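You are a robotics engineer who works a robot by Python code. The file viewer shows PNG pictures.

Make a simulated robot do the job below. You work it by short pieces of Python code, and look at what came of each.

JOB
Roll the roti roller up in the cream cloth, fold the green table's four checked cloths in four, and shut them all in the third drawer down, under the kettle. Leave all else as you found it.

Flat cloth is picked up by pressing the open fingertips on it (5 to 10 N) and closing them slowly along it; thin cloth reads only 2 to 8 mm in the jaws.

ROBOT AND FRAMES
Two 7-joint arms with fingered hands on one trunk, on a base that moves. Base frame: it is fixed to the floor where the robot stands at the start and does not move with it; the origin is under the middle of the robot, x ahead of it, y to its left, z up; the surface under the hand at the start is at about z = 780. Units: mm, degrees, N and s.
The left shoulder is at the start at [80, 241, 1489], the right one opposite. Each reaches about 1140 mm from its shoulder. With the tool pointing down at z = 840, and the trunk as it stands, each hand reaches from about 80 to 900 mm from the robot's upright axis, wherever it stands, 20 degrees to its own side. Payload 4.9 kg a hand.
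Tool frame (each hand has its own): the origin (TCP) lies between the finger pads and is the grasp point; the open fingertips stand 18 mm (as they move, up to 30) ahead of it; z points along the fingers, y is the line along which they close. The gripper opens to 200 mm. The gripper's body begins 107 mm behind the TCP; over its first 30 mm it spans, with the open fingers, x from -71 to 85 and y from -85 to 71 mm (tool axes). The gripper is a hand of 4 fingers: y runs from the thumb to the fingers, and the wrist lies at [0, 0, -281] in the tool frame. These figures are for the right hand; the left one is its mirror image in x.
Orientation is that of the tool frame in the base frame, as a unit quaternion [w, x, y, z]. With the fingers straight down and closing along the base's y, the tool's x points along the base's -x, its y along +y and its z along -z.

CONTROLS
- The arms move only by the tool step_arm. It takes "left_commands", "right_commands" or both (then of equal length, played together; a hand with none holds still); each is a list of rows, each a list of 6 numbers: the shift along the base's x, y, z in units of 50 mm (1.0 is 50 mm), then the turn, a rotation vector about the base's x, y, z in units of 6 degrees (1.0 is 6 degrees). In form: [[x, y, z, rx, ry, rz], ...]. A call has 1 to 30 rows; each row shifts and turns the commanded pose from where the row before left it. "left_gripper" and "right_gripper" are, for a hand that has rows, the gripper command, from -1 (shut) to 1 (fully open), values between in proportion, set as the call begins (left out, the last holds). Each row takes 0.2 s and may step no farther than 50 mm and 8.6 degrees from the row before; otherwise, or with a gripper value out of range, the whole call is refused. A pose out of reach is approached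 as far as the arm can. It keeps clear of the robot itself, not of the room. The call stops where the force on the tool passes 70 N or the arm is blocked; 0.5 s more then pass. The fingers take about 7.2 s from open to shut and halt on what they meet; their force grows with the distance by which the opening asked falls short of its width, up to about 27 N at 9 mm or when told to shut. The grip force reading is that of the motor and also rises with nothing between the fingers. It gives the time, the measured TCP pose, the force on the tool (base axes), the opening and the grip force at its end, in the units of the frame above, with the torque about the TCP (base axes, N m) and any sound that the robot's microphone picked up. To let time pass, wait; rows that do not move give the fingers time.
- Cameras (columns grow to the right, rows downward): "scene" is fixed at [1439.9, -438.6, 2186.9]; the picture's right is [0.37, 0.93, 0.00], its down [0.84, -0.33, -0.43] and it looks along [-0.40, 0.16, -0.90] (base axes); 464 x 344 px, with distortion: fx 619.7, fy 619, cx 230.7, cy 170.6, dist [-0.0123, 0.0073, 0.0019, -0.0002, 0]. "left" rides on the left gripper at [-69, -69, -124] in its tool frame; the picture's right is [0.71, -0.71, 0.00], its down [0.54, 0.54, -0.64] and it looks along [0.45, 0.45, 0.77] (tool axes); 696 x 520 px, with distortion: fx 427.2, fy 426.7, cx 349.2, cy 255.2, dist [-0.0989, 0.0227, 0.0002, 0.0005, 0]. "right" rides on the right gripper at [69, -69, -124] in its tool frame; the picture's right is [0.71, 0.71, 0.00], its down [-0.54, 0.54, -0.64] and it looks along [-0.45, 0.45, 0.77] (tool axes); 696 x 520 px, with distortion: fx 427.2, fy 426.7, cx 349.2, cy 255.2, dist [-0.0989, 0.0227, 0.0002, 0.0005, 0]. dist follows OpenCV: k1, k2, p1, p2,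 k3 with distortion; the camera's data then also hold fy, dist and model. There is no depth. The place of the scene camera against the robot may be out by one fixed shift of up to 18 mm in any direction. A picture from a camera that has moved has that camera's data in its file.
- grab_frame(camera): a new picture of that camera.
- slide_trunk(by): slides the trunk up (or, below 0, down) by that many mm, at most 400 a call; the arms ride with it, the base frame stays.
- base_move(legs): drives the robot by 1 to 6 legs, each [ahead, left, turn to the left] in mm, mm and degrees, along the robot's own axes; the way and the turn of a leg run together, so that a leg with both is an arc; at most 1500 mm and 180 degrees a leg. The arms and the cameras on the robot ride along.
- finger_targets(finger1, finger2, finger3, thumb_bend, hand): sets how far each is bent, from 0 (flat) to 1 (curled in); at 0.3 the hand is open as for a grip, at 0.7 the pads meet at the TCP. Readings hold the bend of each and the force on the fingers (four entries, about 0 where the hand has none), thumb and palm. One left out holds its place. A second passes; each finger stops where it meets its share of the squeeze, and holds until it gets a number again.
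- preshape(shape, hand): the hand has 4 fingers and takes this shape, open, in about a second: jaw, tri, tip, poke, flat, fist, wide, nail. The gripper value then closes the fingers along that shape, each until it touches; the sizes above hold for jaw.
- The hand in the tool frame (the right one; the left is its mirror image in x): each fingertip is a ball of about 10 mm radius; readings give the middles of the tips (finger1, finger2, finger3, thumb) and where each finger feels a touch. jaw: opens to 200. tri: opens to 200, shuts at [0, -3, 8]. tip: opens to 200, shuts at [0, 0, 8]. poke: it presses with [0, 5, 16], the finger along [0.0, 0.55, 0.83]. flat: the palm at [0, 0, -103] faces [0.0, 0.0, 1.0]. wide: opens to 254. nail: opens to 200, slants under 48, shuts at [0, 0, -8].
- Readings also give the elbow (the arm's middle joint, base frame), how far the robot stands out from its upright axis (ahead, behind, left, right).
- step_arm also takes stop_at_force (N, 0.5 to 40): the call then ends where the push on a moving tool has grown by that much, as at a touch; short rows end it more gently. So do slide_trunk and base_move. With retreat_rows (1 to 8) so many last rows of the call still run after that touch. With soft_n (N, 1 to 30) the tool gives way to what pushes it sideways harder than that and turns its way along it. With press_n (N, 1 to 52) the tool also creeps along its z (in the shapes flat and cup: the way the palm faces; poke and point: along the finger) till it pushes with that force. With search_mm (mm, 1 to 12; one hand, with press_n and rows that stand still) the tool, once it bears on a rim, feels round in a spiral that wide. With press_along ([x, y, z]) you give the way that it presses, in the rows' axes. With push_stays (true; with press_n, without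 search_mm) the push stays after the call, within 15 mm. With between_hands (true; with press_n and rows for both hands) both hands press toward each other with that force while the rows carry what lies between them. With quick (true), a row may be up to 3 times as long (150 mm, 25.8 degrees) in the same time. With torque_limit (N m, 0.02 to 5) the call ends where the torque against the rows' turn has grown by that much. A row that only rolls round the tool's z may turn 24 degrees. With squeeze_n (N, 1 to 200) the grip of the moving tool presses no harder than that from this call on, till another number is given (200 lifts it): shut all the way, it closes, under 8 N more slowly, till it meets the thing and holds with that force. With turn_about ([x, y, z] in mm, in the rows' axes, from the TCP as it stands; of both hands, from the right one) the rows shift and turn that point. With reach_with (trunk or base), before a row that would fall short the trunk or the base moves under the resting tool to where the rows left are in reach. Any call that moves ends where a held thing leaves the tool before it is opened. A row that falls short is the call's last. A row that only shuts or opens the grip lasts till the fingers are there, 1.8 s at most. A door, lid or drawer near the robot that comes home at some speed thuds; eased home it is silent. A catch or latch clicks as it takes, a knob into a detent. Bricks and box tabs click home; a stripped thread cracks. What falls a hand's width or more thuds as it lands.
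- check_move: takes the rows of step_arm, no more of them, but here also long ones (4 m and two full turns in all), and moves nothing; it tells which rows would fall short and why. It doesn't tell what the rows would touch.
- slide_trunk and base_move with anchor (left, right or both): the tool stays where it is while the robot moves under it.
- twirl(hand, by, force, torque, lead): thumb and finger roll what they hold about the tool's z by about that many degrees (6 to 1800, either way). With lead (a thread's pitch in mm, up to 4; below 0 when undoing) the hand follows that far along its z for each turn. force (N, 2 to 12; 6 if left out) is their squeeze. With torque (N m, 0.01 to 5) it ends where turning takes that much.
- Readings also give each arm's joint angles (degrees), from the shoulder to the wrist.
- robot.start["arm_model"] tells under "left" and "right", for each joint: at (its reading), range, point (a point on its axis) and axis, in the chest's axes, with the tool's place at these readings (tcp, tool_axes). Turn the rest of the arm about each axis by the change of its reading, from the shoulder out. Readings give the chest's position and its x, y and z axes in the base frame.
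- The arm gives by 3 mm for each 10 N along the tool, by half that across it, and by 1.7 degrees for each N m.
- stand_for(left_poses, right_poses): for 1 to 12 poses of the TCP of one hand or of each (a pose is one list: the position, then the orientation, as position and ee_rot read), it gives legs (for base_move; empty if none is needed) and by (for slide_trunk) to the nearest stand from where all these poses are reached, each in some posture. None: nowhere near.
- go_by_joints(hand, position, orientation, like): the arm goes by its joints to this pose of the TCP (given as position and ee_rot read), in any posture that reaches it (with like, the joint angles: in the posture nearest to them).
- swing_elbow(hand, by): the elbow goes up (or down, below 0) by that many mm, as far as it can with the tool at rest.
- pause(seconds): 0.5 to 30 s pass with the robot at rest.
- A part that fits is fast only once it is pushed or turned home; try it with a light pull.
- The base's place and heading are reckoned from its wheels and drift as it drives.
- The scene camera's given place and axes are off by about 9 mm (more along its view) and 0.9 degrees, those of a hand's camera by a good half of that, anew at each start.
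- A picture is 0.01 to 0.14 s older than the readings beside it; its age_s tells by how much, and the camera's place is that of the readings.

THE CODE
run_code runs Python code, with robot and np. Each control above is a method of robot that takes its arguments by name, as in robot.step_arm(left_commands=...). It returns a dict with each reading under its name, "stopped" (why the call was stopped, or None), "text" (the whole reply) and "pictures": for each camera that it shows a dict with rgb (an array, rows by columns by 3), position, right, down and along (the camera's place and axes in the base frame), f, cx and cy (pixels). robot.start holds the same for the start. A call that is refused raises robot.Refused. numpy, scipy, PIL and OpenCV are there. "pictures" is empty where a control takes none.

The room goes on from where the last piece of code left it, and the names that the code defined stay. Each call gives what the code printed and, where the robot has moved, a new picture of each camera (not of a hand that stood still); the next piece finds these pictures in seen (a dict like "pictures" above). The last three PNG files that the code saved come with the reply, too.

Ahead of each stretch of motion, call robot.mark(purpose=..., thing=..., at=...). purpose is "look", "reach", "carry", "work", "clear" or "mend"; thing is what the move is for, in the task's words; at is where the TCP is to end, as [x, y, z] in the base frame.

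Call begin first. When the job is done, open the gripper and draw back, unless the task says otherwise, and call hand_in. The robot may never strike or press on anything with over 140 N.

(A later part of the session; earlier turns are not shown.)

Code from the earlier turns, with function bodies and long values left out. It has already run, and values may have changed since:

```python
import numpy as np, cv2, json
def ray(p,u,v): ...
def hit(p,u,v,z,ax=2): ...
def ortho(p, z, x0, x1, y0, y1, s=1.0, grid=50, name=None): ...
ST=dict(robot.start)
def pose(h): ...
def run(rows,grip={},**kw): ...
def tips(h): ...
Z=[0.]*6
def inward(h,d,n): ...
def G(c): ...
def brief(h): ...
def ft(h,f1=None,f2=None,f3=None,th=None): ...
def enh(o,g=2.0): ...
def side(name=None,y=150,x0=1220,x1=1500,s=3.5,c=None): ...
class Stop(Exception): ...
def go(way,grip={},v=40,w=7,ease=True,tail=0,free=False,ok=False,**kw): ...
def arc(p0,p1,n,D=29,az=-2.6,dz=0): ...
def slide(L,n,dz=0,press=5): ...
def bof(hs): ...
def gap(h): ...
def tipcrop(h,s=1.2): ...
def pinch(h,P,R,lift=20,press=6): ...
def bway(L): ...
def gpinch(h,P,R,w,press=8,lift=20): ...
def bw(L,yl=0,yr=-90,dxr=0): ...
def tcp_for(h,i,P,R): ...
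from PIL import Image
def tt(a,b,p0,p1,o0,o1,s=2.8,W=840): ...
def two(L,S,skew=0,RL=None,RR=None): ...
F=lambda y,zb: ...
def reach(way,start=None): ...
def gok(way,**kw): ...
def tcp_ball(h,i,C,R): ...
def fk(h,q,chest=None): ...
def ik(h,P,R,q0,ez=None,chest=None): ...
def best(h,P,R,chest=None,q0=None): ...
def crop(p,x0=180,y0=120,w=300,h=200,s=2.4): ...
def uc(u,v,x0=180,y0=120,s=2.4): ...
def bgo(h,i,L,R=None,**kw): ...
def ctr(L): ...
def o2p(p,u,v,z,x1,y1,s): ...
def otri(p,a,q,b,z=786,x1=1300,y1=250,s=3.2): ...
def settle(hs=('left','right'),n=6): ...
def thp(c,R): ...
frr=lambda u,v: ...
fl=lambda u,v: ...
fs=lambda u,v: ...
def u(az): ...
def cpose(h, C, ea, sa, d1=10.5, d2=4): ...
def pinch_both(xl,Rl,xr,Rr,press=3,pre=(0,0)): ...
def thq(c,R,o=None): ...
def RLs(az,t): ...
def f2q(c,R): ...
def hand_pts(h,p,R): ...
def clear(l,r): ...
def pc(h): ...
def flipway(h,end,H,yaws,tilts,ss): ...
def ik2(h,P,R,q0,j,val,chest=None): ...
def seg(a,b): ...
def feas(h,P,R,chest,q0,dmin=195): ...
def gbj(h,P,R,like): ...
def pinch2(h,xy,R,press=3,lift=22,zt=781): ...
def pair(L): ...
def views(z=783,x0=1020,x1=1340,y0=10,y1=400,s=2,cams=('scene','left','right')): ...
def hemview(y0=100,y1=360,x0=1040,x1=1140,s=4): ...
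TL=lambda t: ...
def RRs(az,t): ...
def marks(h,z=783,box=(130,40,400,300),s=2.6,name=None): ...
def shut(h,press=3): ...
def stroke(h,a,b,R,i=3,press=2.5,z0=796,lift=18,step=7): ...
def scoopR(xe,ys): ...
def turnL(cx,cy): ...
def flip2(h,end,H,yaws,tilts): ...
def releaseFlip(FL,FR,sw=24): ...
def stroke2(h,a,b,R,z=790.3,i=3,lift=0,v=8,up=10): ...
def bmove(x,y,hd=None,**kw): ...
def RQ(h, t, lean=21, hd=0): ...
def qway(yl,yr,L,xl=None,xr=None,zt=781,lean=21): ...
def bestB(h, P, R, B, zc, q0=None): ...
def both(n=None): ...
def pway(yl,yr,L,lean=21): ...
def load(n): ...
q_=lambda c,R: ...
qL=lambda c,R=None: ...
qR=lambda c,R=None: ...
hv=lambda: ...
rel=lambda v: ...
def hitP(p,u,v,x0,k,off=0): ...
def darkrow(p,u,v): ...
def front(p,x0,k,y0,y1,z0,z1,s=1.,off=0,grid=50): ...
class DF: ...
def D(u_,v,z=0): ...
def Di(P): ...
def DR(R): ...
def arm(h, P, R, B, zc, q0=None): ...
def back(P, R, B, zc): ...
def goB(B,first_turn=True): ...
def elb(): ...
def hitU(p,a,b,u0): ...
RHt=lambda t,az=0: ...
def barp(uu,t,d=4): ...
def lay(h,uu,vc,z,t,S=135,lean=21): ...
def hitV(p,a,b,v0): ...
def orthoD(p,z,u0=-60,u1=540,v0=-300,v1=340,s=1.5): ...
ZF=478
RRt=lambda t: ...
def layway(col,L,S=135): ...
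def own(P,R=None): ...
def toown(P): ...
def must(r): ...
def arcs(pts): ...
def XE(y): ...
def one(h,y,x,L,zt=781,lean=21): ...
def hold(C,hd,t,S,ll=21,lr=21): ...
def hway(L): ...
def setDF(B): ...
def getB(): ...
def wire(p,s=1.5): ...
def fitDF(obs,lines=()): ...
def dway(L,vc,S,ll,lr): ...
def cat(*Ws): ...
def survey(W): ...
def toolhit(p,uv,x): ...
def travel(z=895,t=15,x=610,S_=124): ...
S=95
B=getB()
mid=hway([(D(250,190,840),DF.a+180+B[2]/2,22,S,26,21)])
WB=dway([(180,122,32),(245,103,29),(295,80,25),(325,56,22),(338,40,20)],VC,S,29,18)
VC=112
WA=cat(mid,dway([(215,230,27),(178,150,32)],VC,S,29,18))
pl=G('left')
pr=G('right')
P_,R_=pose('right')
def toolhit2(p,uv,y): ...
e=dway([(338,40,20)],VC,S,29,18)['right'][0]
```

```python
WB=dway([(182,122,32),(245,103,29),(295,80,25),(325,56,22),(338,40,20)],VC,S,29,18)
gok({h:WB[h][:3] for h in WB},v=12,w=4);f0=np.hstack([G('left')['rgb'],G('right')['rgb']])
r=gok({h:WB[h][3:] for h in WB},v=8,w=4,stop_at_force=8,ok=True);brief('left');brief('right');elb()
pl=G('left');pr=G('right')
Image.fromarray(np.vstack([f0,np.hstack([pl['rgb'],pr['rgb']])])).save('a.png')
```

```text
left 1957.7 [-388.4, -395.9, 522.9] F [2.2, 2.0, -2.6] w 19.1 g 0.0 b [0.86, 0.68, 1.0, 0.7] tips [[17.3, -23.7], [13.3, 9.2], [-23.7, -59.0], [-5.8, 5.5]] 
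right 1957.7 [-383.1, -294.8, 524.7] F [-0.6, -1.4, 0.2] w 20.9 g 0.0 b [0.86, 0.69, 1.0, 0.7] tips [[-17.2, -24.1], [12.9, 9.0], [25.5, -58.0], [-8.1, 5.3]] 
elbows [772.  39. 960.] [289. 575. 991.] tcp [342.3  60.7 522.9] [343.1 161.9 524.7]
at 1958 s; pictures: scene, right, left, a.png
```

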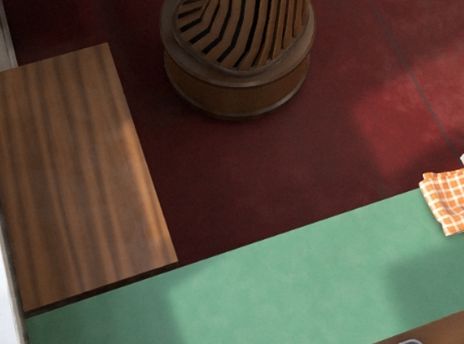

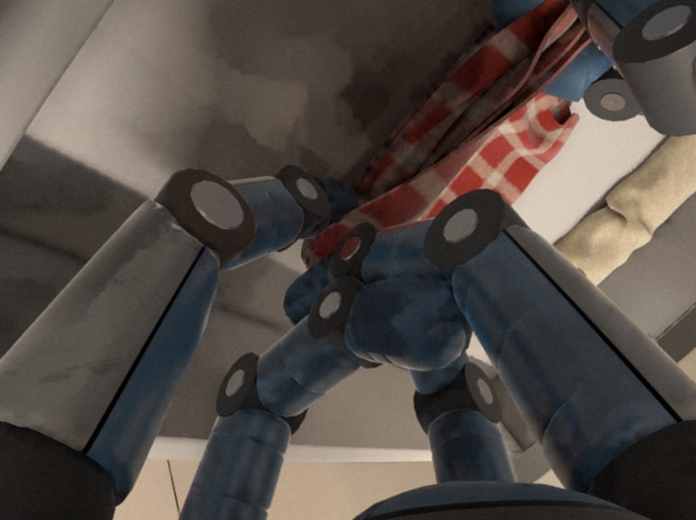

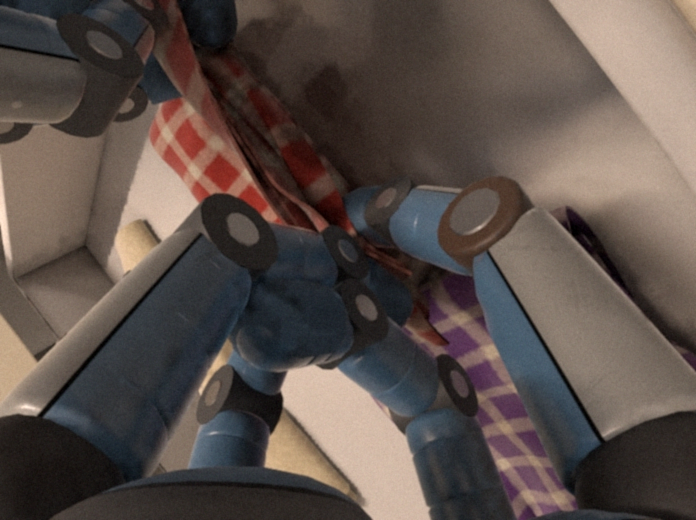

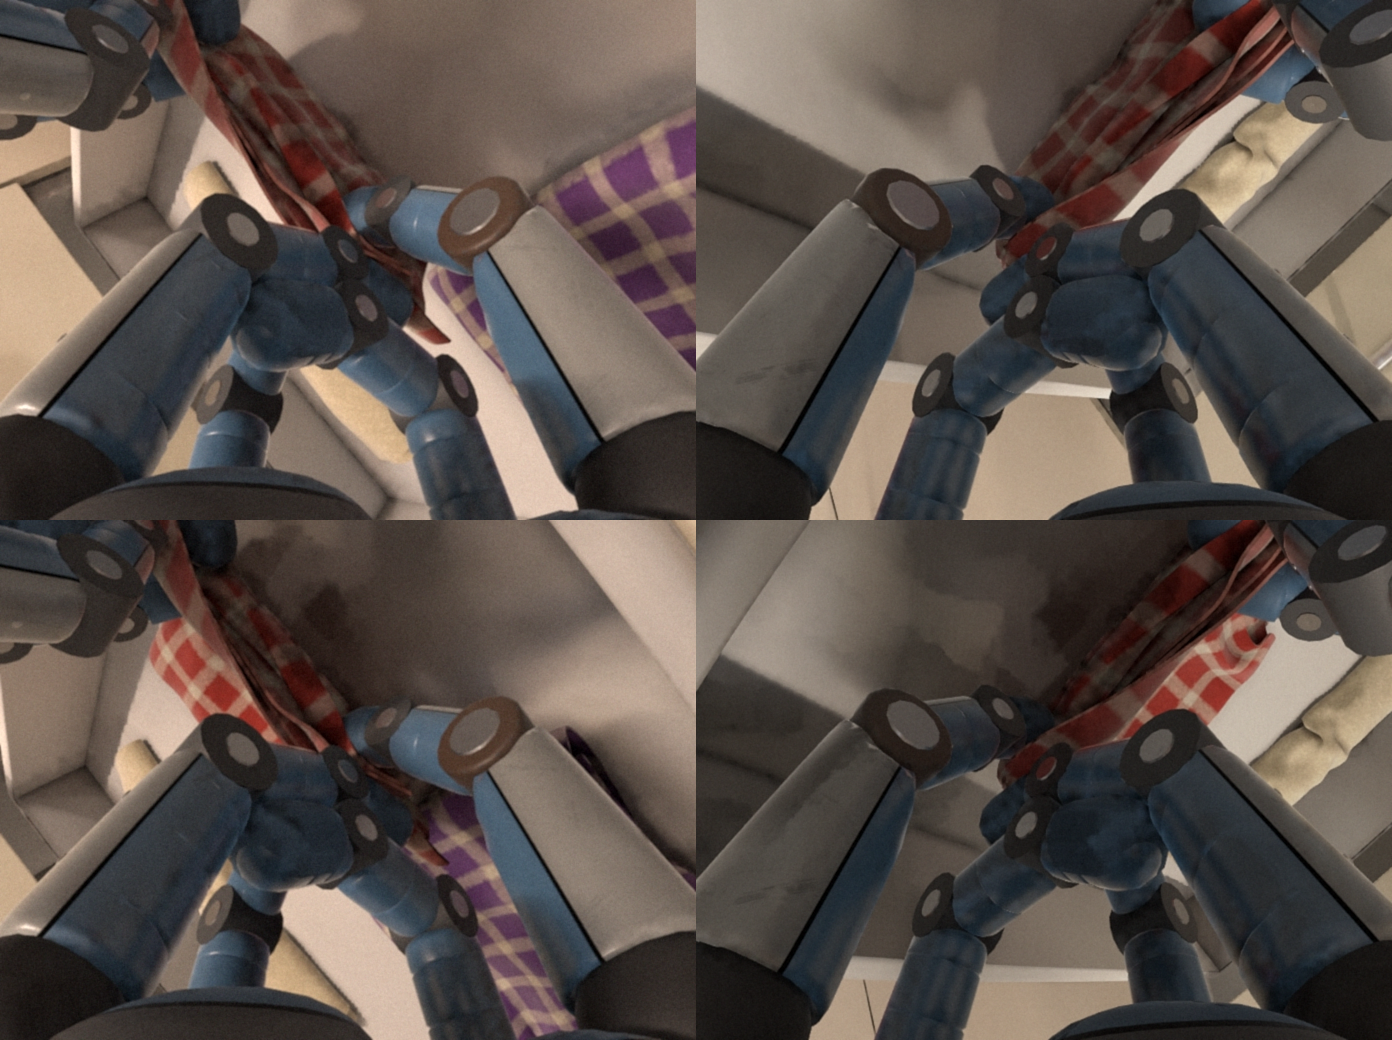

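```python
robot.mark(purpose='clear',thing='red checked cloth',at=[float(v) for v in D(345,105,670)])
ft('left',None,.66,None,.635);ft('right',None,.66,None,.635)
gok(dway([(342,58,20),(350,85,20)],VC-1,S+3,29,18),v=7,w=4)
f1=np.hstack([G('left')['rgb'],G('right')['rgb']]);brief('left');brief('right')
Image.fromarray(f1).save('b.png')
```

```text
left 1959.7 [-388.6, -395.7, 524.3] F [2.8, 0.4, -2.0] w 24.8 g 0.1 b [0.86, 0.66, 1.0, 0.64] tips [[17.3, -23.7], [19.1, 7.9], [-23.7, -59.0], [-22.5, 5.3]] 
right 1961.6 [-384.0, -293.8, 524.8] F [-0.1, 0.6, 0.3] w 24.8 g 0.0 b [0.86, 0.66, 1.0, 0.63] tips [[-17.1, -24.4], [19.0, 7.4], [25.5, -58.0], [-22.6, 3.4]] 
left 1963.8 [-375.9, -398.9, 567.9] F [3.0, 1.9, -3.3] w 24.8 g 0.2 b [0.86, 0.66, 1.0, 0.64] tips [[17.3, -23.7], [19.1, 7.9], [-23.7, -59.0], [-22.5, 5.3]] 
right 1963.8 [-370.7, -295.0, 568.5] F [-0.7, 1.1, -0.5] w 24.8 g 0.1 b [0.86, 0.66, 1.0, 0.63] tips [[-17.1, -24.4], [19.0, 7.4], [25.5, -58.0], [-22.6, 3.4]]
at 1964 s; pictures: scene, right, left, b.png
```

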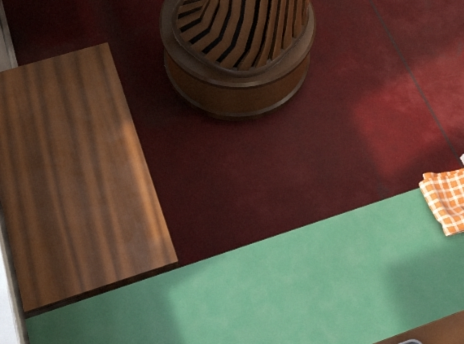

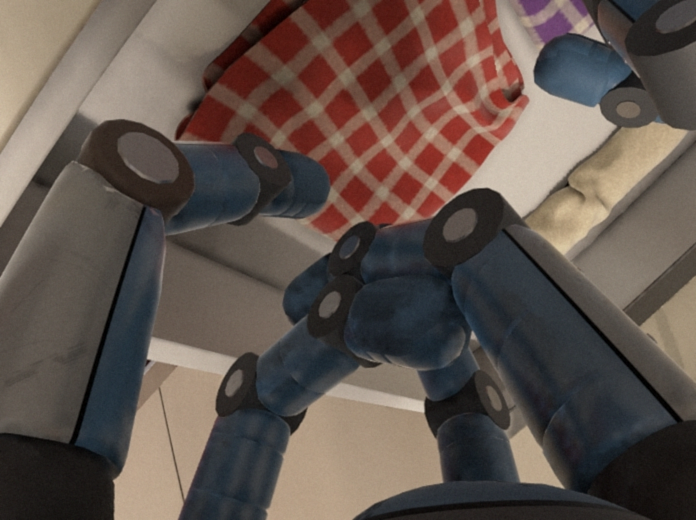

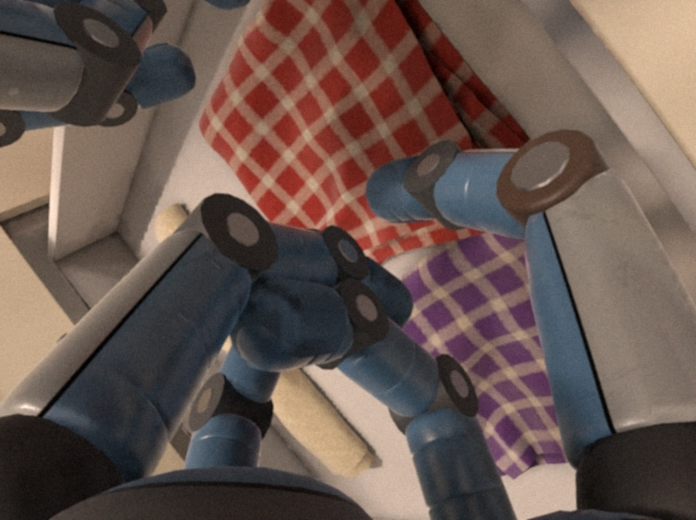

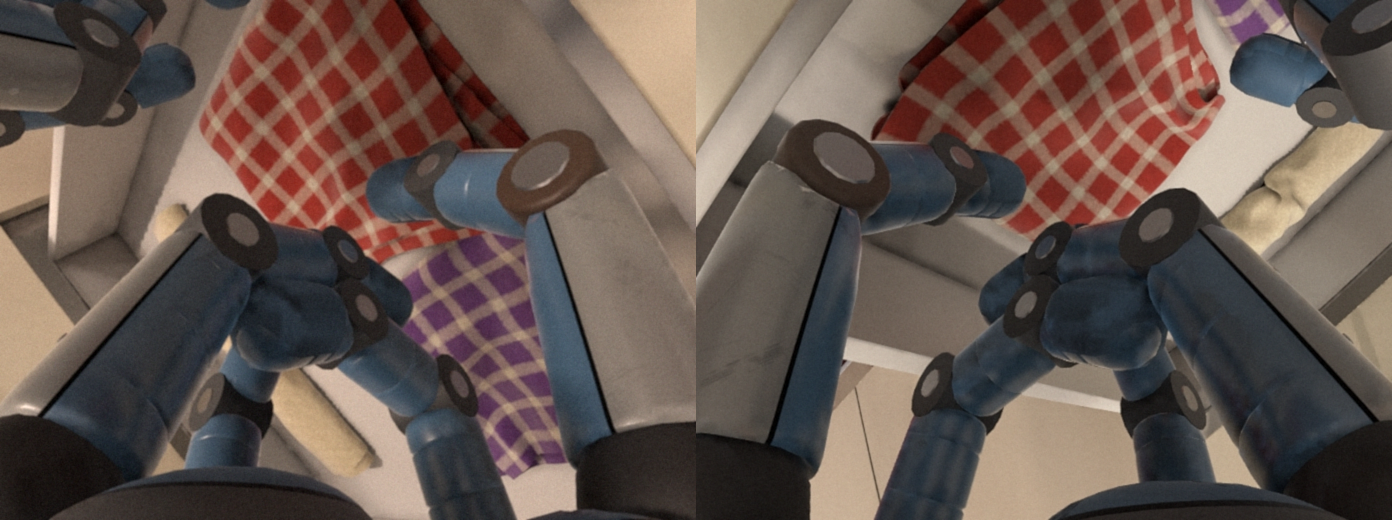

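```python
gok(dway([(345,200,16)],VC+5,112,25,19),v=24,w=4)
pl=G('left');pr=G('right')
Image.fromarray(np.hstack([orthoD(p_,ZF+10,u0=150,u1=460,v0=-60,v1=260,s=2.6) for p_ in (pl,pr)])).save('a.png')
```

```text
at 1966 s; pictures: scene, right, left, a.png
```

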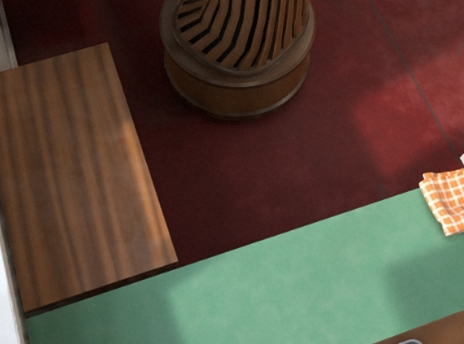

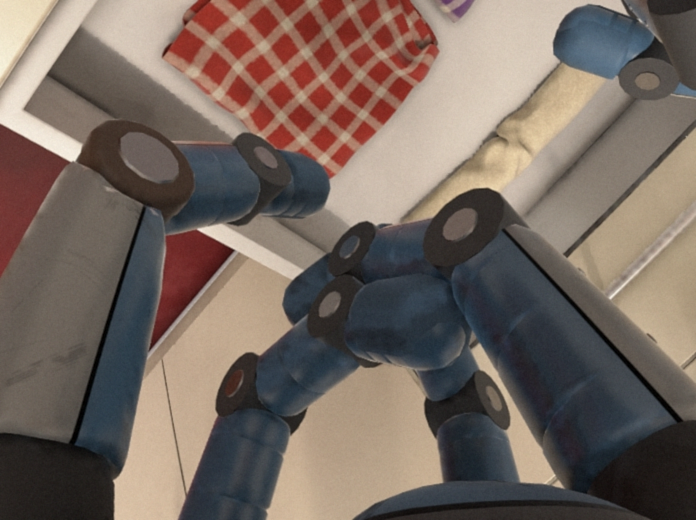

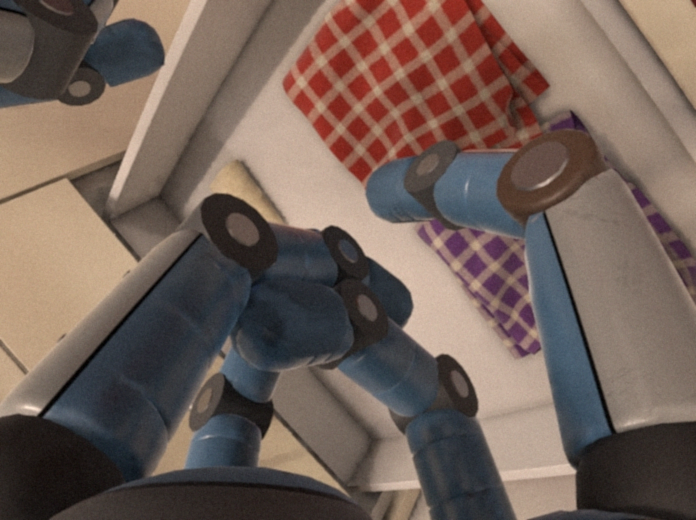

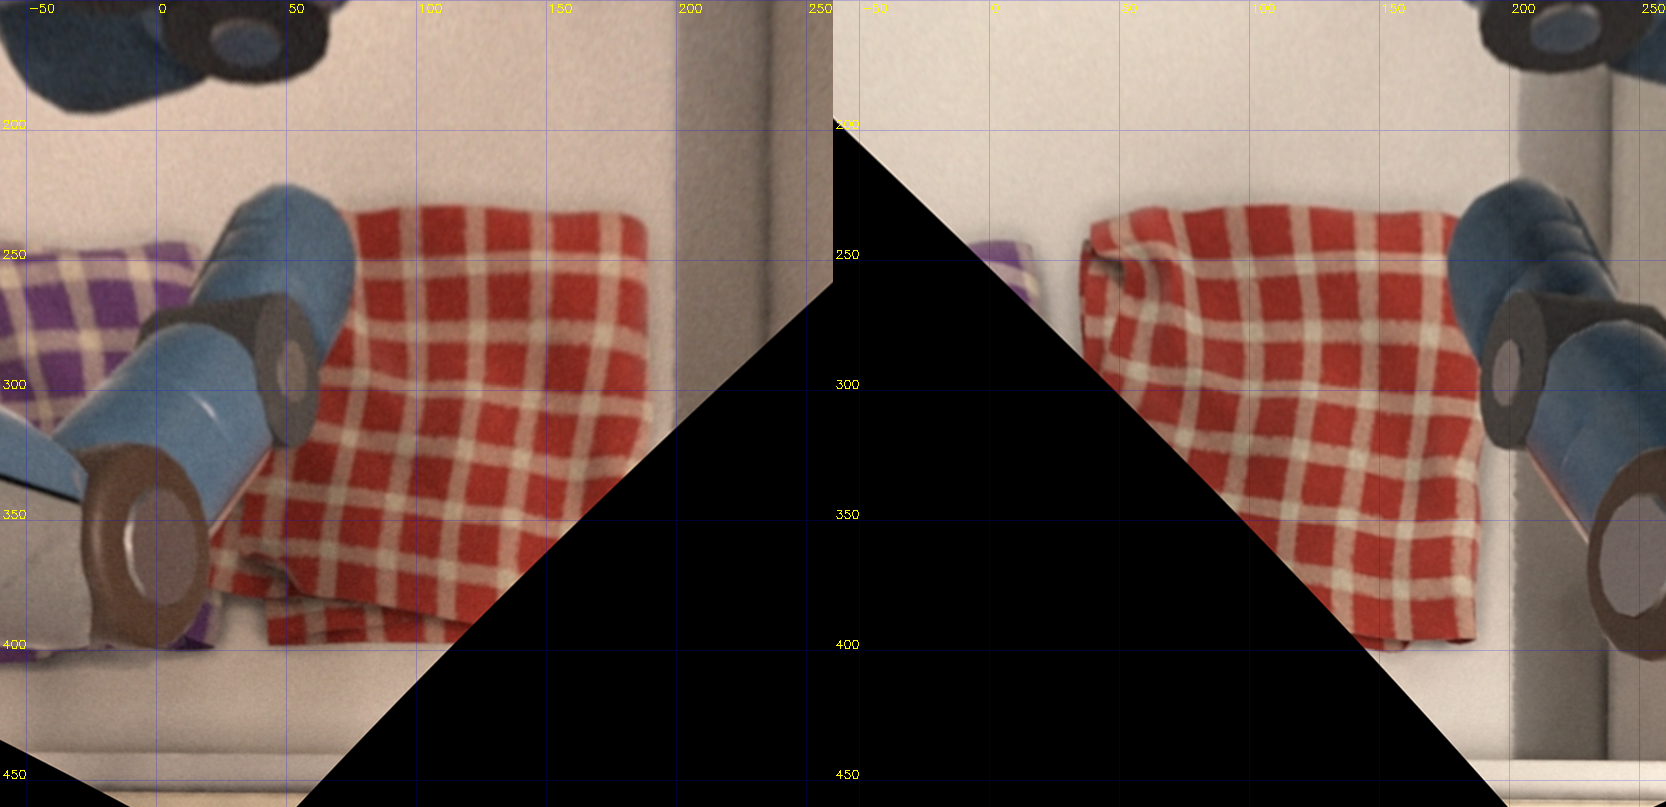

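```python
robot.mark(purpose='reach',thing='orange checked cloth',at=[1030,320,880])
W=travel()
ft('left',None,.53,None,.50);ft('right',None,.53,None,.50)
gok(W,v=32,w=6);elb()
ft('left',None,None,None,.625);ft('right',None,None,None,.625)
if Di(ST['left_elbow'])[1]>-110:
    must(robot.base_move(legs=arcs([(270,260,-107),(380,305,-106)])));print(ST['robot x, y, heading'],ST['clock'])
    P=views(z=781,x0=960,x1=1250,y0=180,y1=480,s=3.2,cams=('left','right'))
```

```text
left 1967.2 [-380.8, -398.7, 684.4] F [1.3, 0.5, -2.3] w 49.3 g 0.0 b [0.86, 0.56, 1.0, 0.5] tips [[17.3, -23.7], [44.6, 6.9], [-23.7, -59.0], [-54.8, 6.0]] 
right 1968.5 [-376.1, -282.0, 684.5] F [-0.8, 0.5, -1.1] w 49.7 g 0.0 b [0.86, 0.56, 1.0, 0.5] tips [[-17.1, -24.4], [44.1, 8.3], [25.5, -58.0], [-55.4, 6.1]] 
elbows [ 718.  -44. 1095.] [ 135.  845. 1286.] tcp [253.8 219.1 907.4] [188.7 330.  908.1]
left 1973.0 [-469.7, -233.8, 907.4] F [1.4, 0.9, -1.5] w 31.7 g 0.1 b [0.86, 0.53, 1.0, 0.62] tips [[17.3, -23.7], [51.8, 7.6], [-23.7, -59.0], [-30.5, 8.8]] 
right 1974.0 [-529.9, -120.2, 908.1] F [0.8, 1.1, -0.8] w 32.0 g 0.0 b [0.86, 0.53, 1.0, 0.62] tips [[-17.1, -24.4], [52.3, 7.8], [25.5, -58.0], [-28.9, 8.2]] 
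[381.3, 309.8, 0.7] 1983.3
at 1983 s; pictures: scene, right, left, l.png, r.png
```

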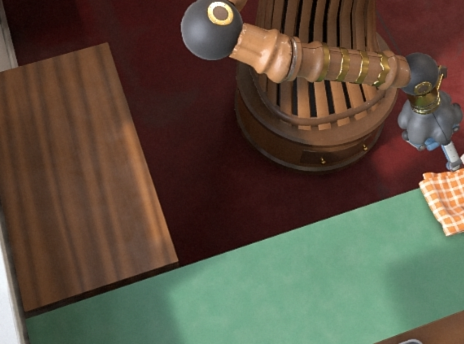

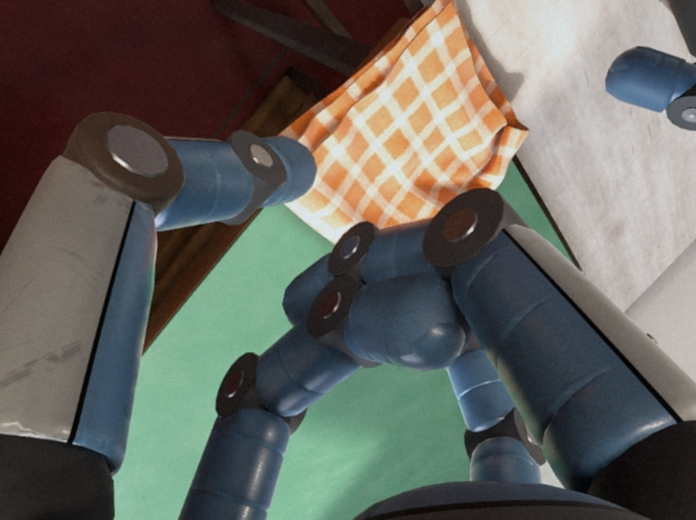

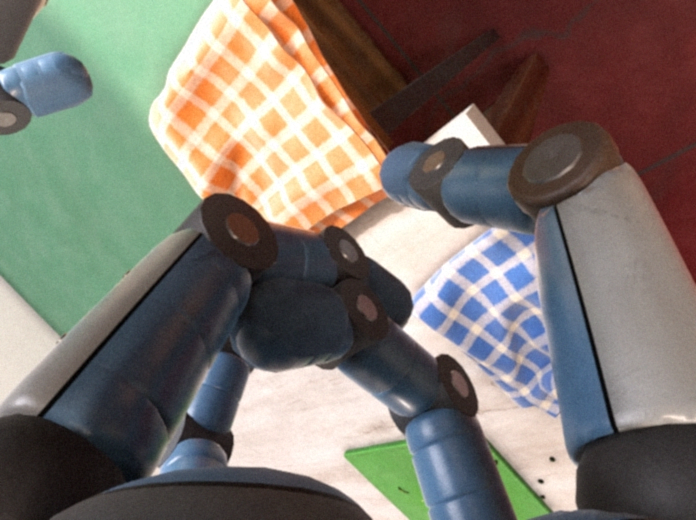

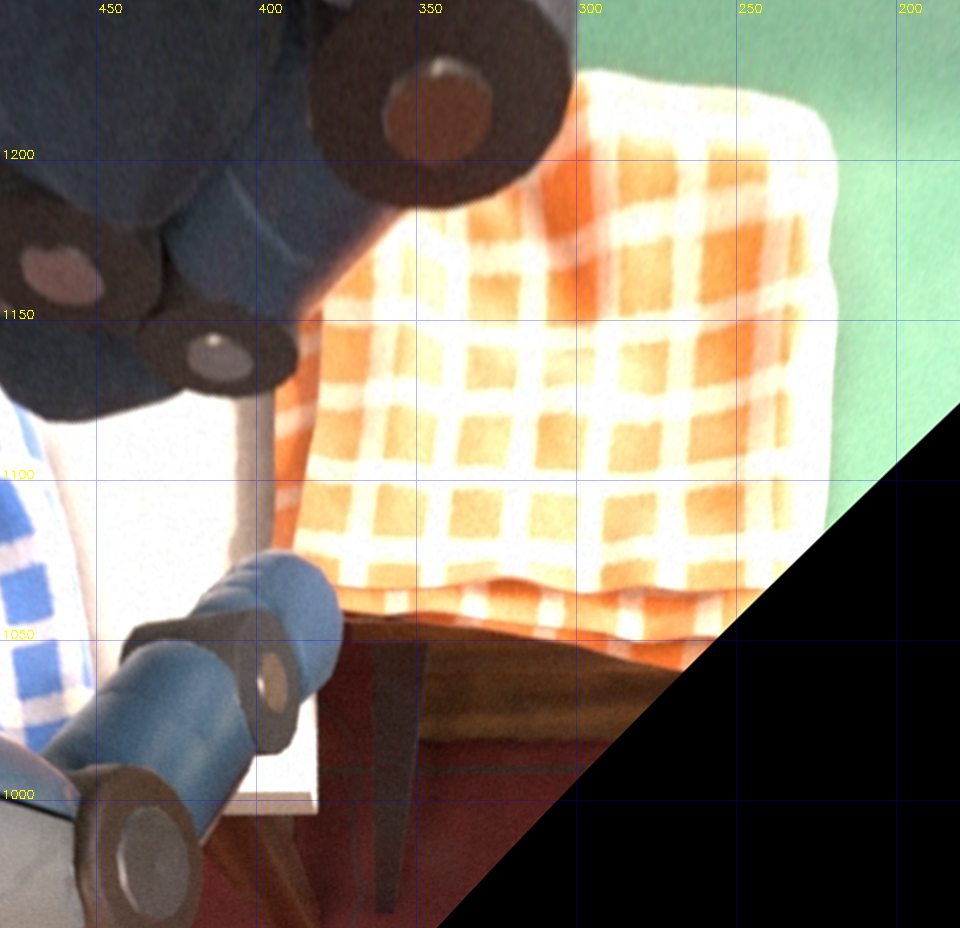

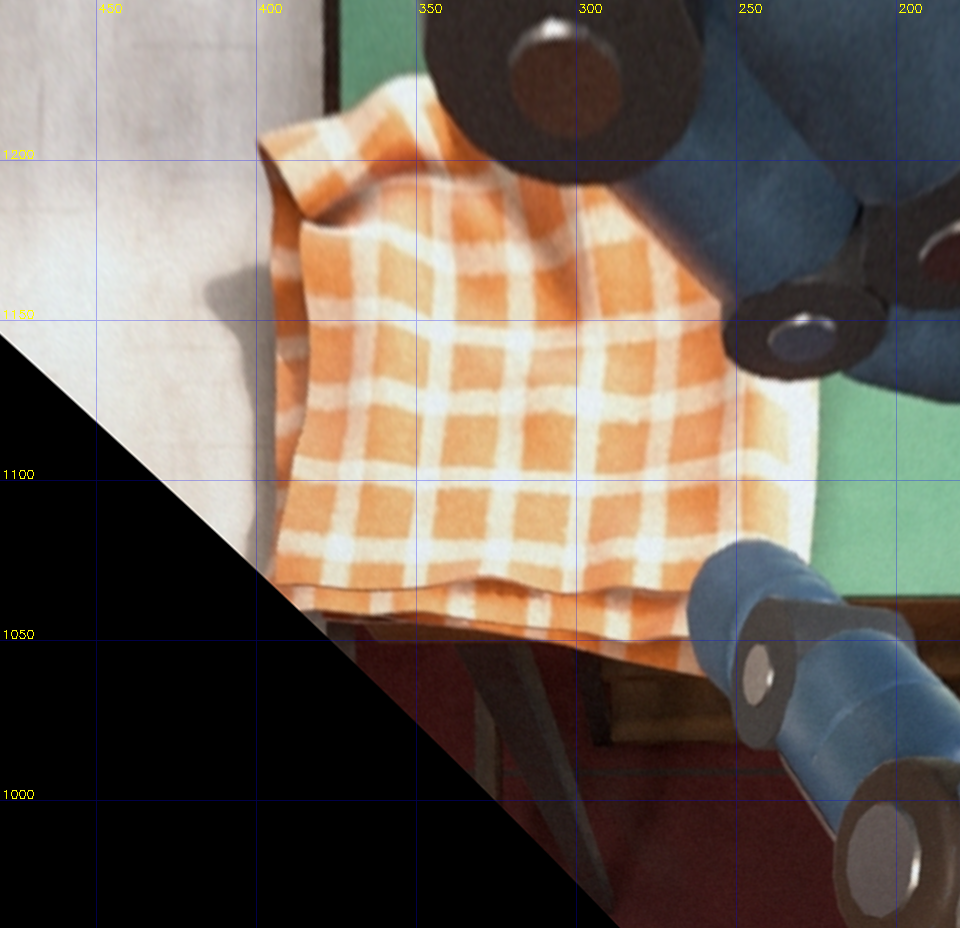

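```python
def f2w(L,lean=23):
    # L: (x,z,tilt) of the second fingertips
    W={}
    for h,y in (('left',352),('right',248)):
        o=np.array(ST[h+'_fingertips'][1],float);W[h]=[thq((x,y,z),RQ(h,t,lean),o) for x,z,t in L]
    return W
robot.mark(purpose='work',thing='orange checked cloth (slide it out over the edge)',at=[1030,300,800])
gok(f2w([(1102,830,6),(1102,795,4)]),v=18,w=5);brief('left');brief('right')
p0=(G('left'),G('right'))
run({'left':[Z]*2,'right':[Z]*2},press_n=2.5,press_along=[0,0,-1]);brief('left');brief('right');print(tips('left')[1].round(1),tips('right')[1].round(1))
p1=(G('left'),G('right'))
run({h:[[-3/50,0,0,0,0,0]]*4+[Z] for h in ('left','right')},press_n=2.5,press_along=[0,0,-1]);brief('left');brief('right');print(tips('left')[1].round(1),tips('right')[1].round(1))
p2=(G('left'),G('right'))
Image.fromarray(np.vstack([np.hstack([ortho(p_,783,1010,1130,210,410,4,25) for p_ in pp]) for pp in (p1,p2)])).save('a.png')
```

```text
left 1985.9 [1050.4, 354.5, 798.3] F [-2.1, 0.8, -1.3] w 31.7 g 0.0 b [0.86, 0.53, 1.0, 0.62] tips [[17.3, -23.7], [51.8, 7.6], [-23.7, -59.0], [-30.5, 8.8]] 
right 1985.9 [1049.3, 245.4, 798.3] F [-0.9, -1.4, 1.2] w 31.7 g 0.0 b [0.86, 0.53, 1.0, 0.62] tips [[-17.1, -24.4], [53.0, 7.8], [25.5, -58.0], [-30.4, 7.9]] 
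left 1986.8 [1050.5, 354.8, 796.8] F [-2.0, 1.8, 1.8] w 31.7 g 0.0 b [0.86, 0.53, 1.0, 0.62] tips [[17.3, -23.7], [51.8, 7.6], [-23.7, -59.0], [-30.5, 8.8]] 
right 1986.8 [1049.3, 245.6, 798.1] F [-1.0, -1.9, 2.0] w 31.7 g 0.1 b [0.86, 0.53, 1.0, 0.62] tips [[-17.1, -24.4], [53.0, 7.8], [25.5, -58.0], [-30.4, 7.9]] 
[1102.7  351.3  794.1] [1102.7  249.2  795.2]
left 1988.0 [1039.9, 355.1, 796.1] F [0.7, 0.0, 2.5] w 32.0 g 0.0 b [0.86, 0.52, 1.0, 0.62] tips [[17.3, -23.7], [54.7, 8.0], [-23.7, -59.0], [-30.5, 8.8]] 
right 1988.0 [1037.7, 245.3, 797.4] F [1.1, -1.7, 0.3] w 31.7 g 0.1 b [0.86, 0.52, 1.0, 0.62] tips [[-17.1, -24.4], [55.2, 8.0], [25.5, -58.0], [-30.4, 7.9]] 
[1095.   350.2  794. ] [1093.3  249.6  794.8]
at 1988 s; pictures: scene, right, left, a.png
```

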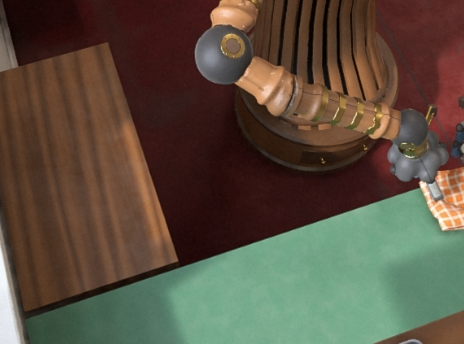

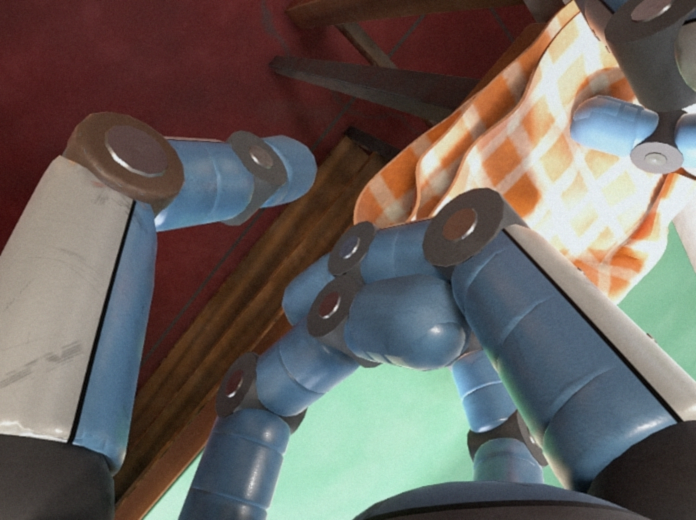

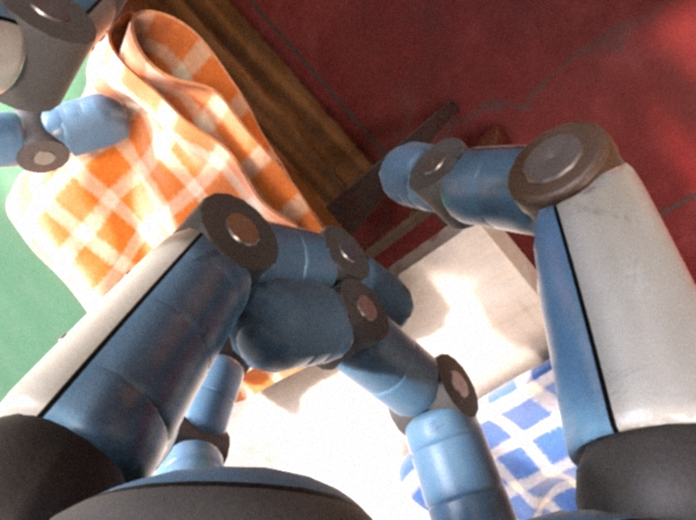

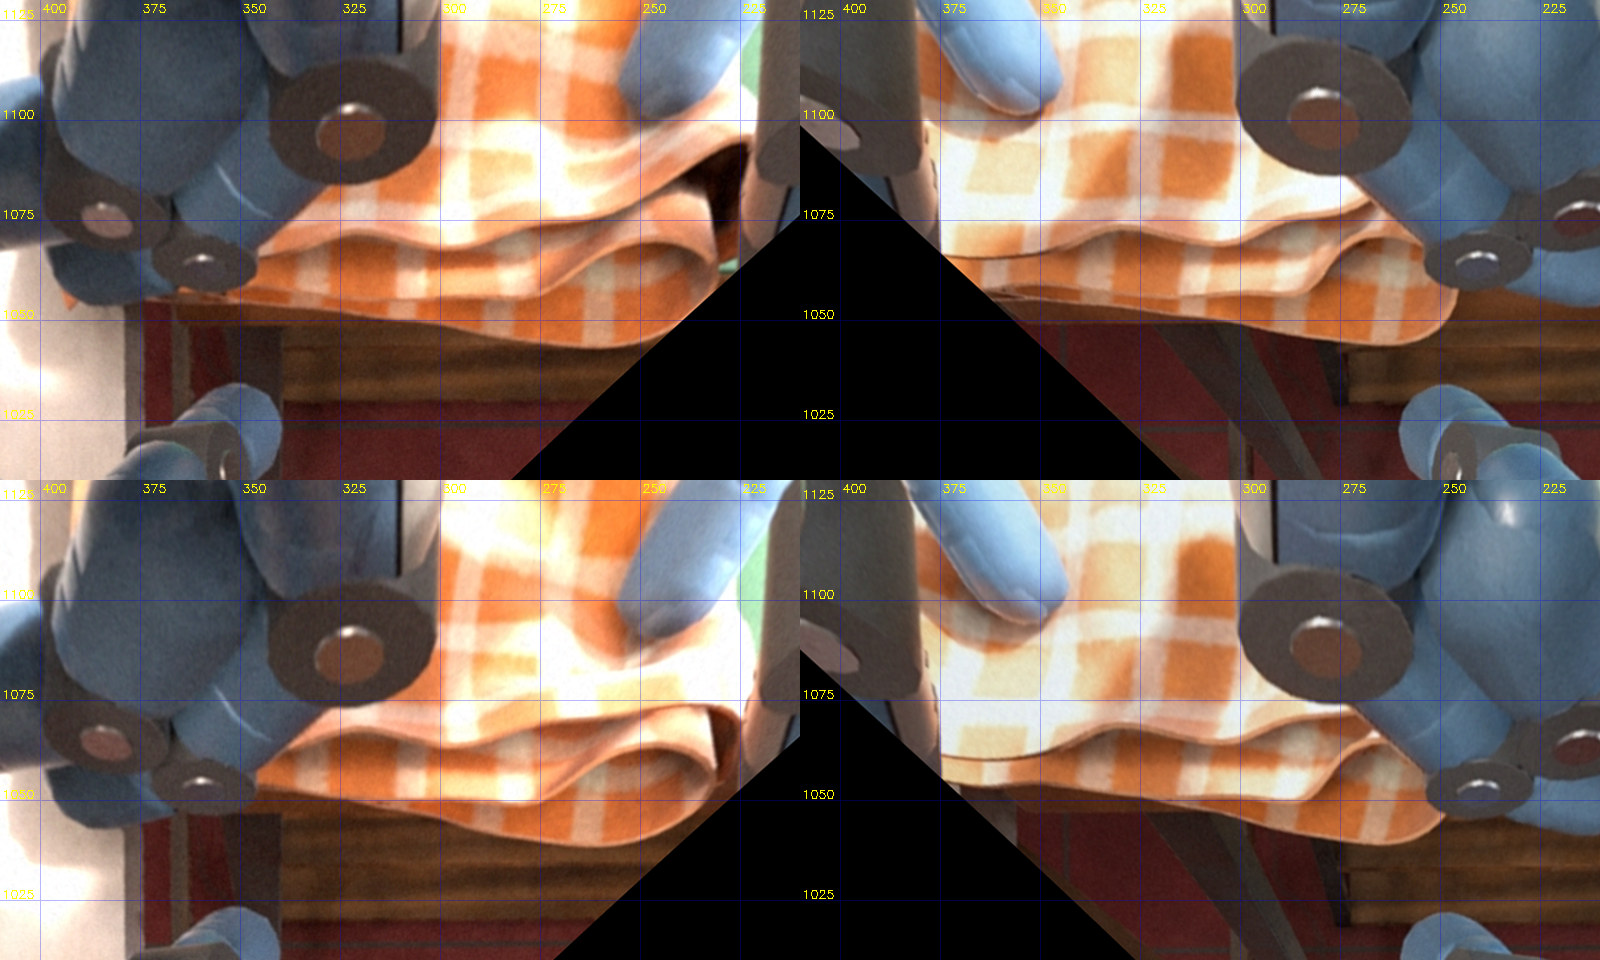

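```python
run({h:[[-3.4/50,0,0,0,0,0]]*5+[Z] for h in ('left','right')},press_n=2.5,press_along=[0,0,-1]);brief('left');brief('right');print(tips('left')[1].round(1),tips('right')[1].round(1))
robot.mark(purpose='reach',thing='orange checked cloth',at=[1089,302,803])
E0=[1064.6,-.004]
yl,yr=352,256;LN=24
W=qway(yl,yr,[(-52,835,24)],lean=LN)
gok({h:[(pose(h)[0]+[0,0,14],None)]+W[h] for h in W},v=12,w=5)
P=views(z=781,x0=990,x1=1140,y0=180,y1=430,s=3.8,cams=('left','right'))
Image.fromarray(both()).save('o.png')
```

```text
left 1989.5 [1022.6, 354.8, 795.8] F [0.5, 0.5, 3.8] w 32.0 g 0.0 b [0.86, 0.52, 1.0, 0.62] tips [[17.3, -23.7], [56.7, 8.8], [-23.7, -59.0], [-30.5, 8.8]] 
right 1989.5 [1020.9, 245.6, 796.5] F [1.5, -1.2, 3.7] w 31.7 g 0.0 b [0.86, 0.51, 1.0, 0.62] tips [[-17.1, -24.4], [55.7, 8.2], [25.5, -58.0], [-30.4, 7.9]] 
[1079.7  349.   793.5] [1076.9  250.9  794.3]
at 1992 s; pictures: scene, right, left, l.png, r.png, o.png
```

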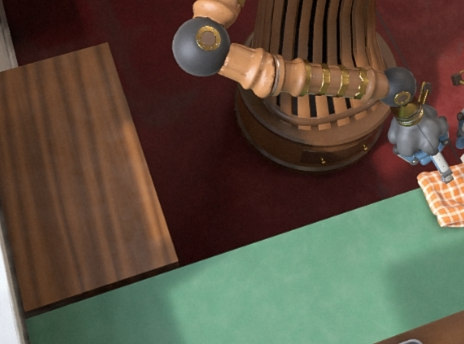

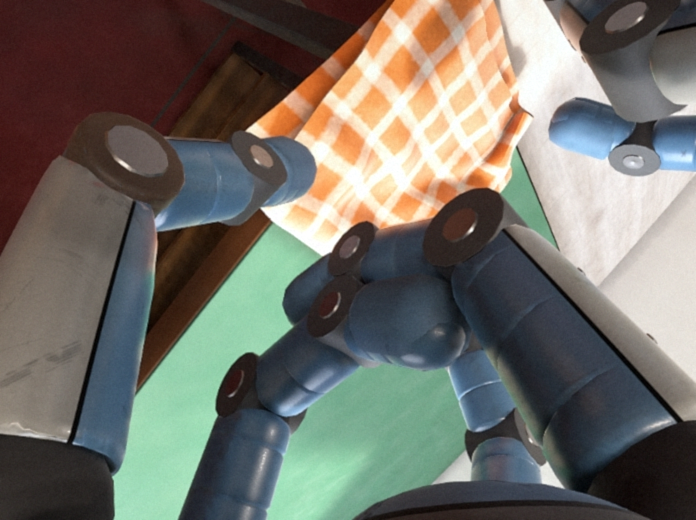

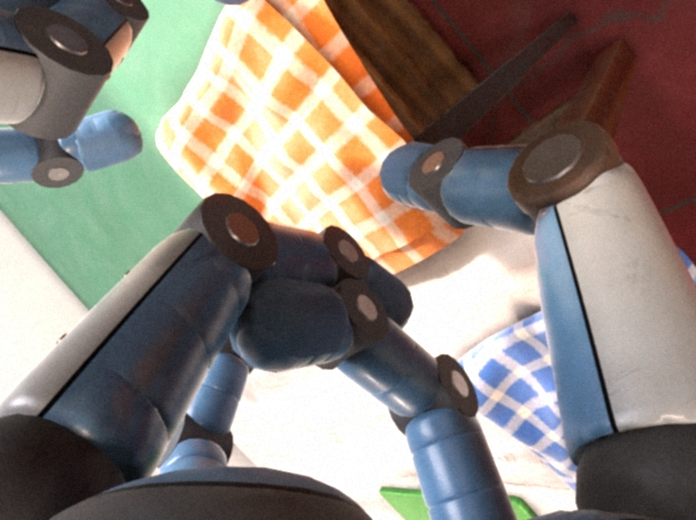

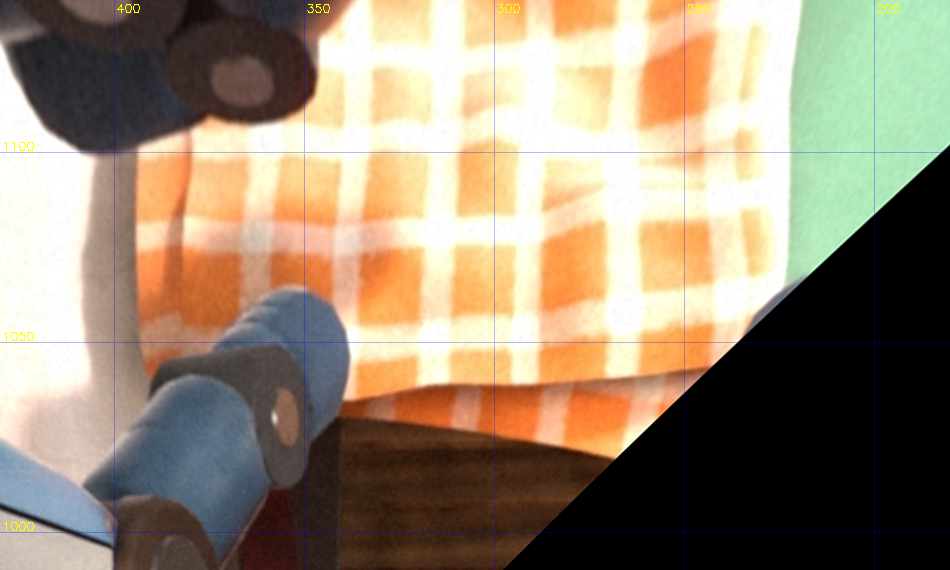

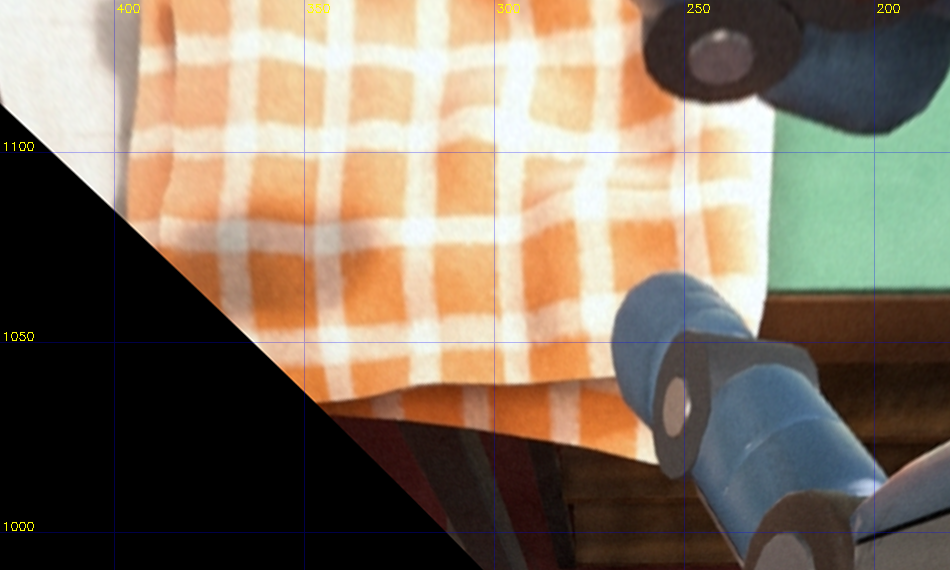

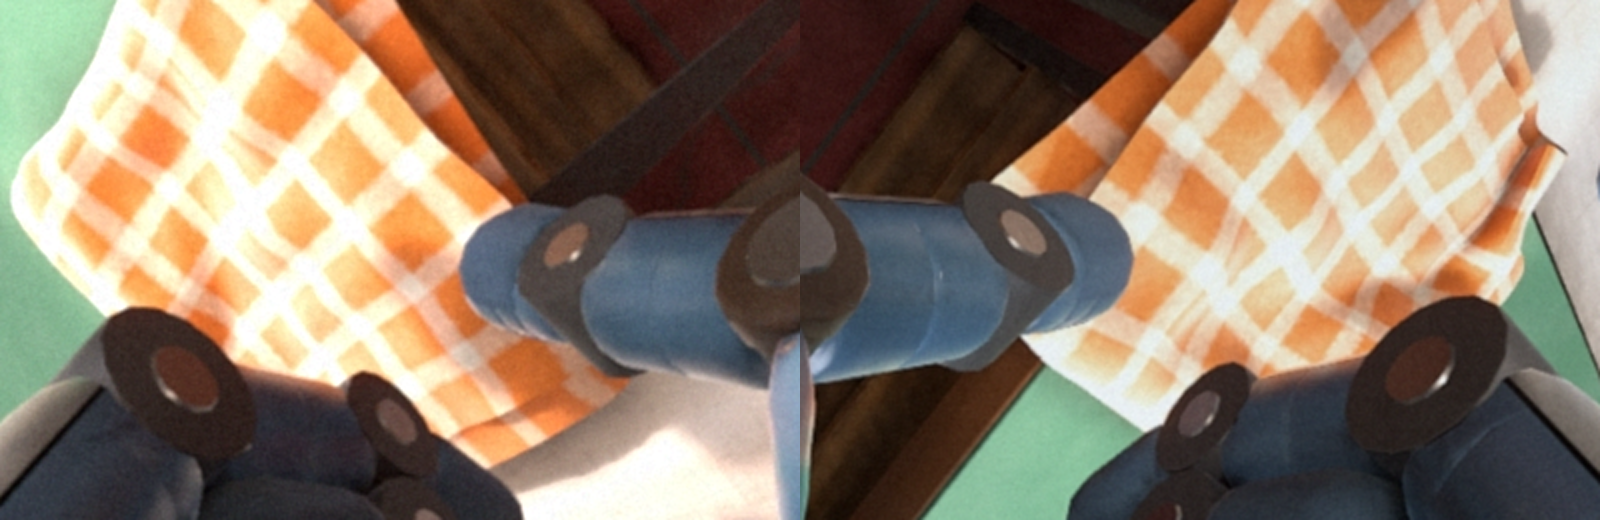

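```python
def qway2(yl,yr,L,xl,xr,ll,lr,zt=781):
    return {'left':one('left',yl,xl,L,zt,ll)['left'],'right':one('right',yr,xr,L,zt,lr)['right']}
yl,yr,xl,xr,ll,lr=346,255,1062.3,1063.2,20,30
q=lambda L: qway2(yl,yr,L,xl,xr,ll,lr)
W=q([(-62,798,44),(-60,756,50),(-27,753,50),(-11,757,50)]);print([clear(a,b)[0] for a,b in zip(W['left'],W['right'])])
gok(W,v=12,w=6);brief('left');brief('right');fr=[both()]
gok(q([(-10.6,781,46),(-8.5,787.5,38),(-5.7,791.5,28),(-3.2,794.5,17)]),v=7,w=5);brief('left');brief('right');fr.append(both())
Image.fromarray(np.vstack(fr)).save('o.png')
```

```text
[48, 48, 48, 48]
left 1994.8 [1063.9, 347.9, 780.8] F [-0.6, 1.6, -1.0] w 31.7 g 0.0 b [0.86, 0.53, 1.0, 0.62] tips [[17.3, -23.7], [52.7, 8.0], [-23.7, -59.0], [-30.5, 8.8]] 
right 1994.8 [1064.3, 251.5, 780.6] F [-0.6, -0.6, -1.2] w 31.7 g 0.1 b [0.86, 0.53, 1.0, 0.62] tips [[-17.1, -24.4], [52.8, 7.7], [25.5, -58.0], [-28.4, 7.5]] 
left 1998.0 [1083.1, 348.5, 808.8] F [-1.5, 0.5, -1.3] w 31.7 g 0.0 b [0.86, 0.53, 1.0, 0.62] tips [[17.3, -23.7], [52.7, 8.0], [-23.7, -59.0], [-30.5, 8.8]] 
right 1998.0 [1084.5, 251.6, 807.3] F [-0.9, -1.8, -1.5] w 31.7 g 0.1 b [0.86, 0.53, 1.0, 0.62] tips [[-17.1, -24.4], [52.8, 7.7], [25.5, -58.0], [-28.4, 7.5]]
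at 1998 s; pictures: scene, right, left, o.png
```

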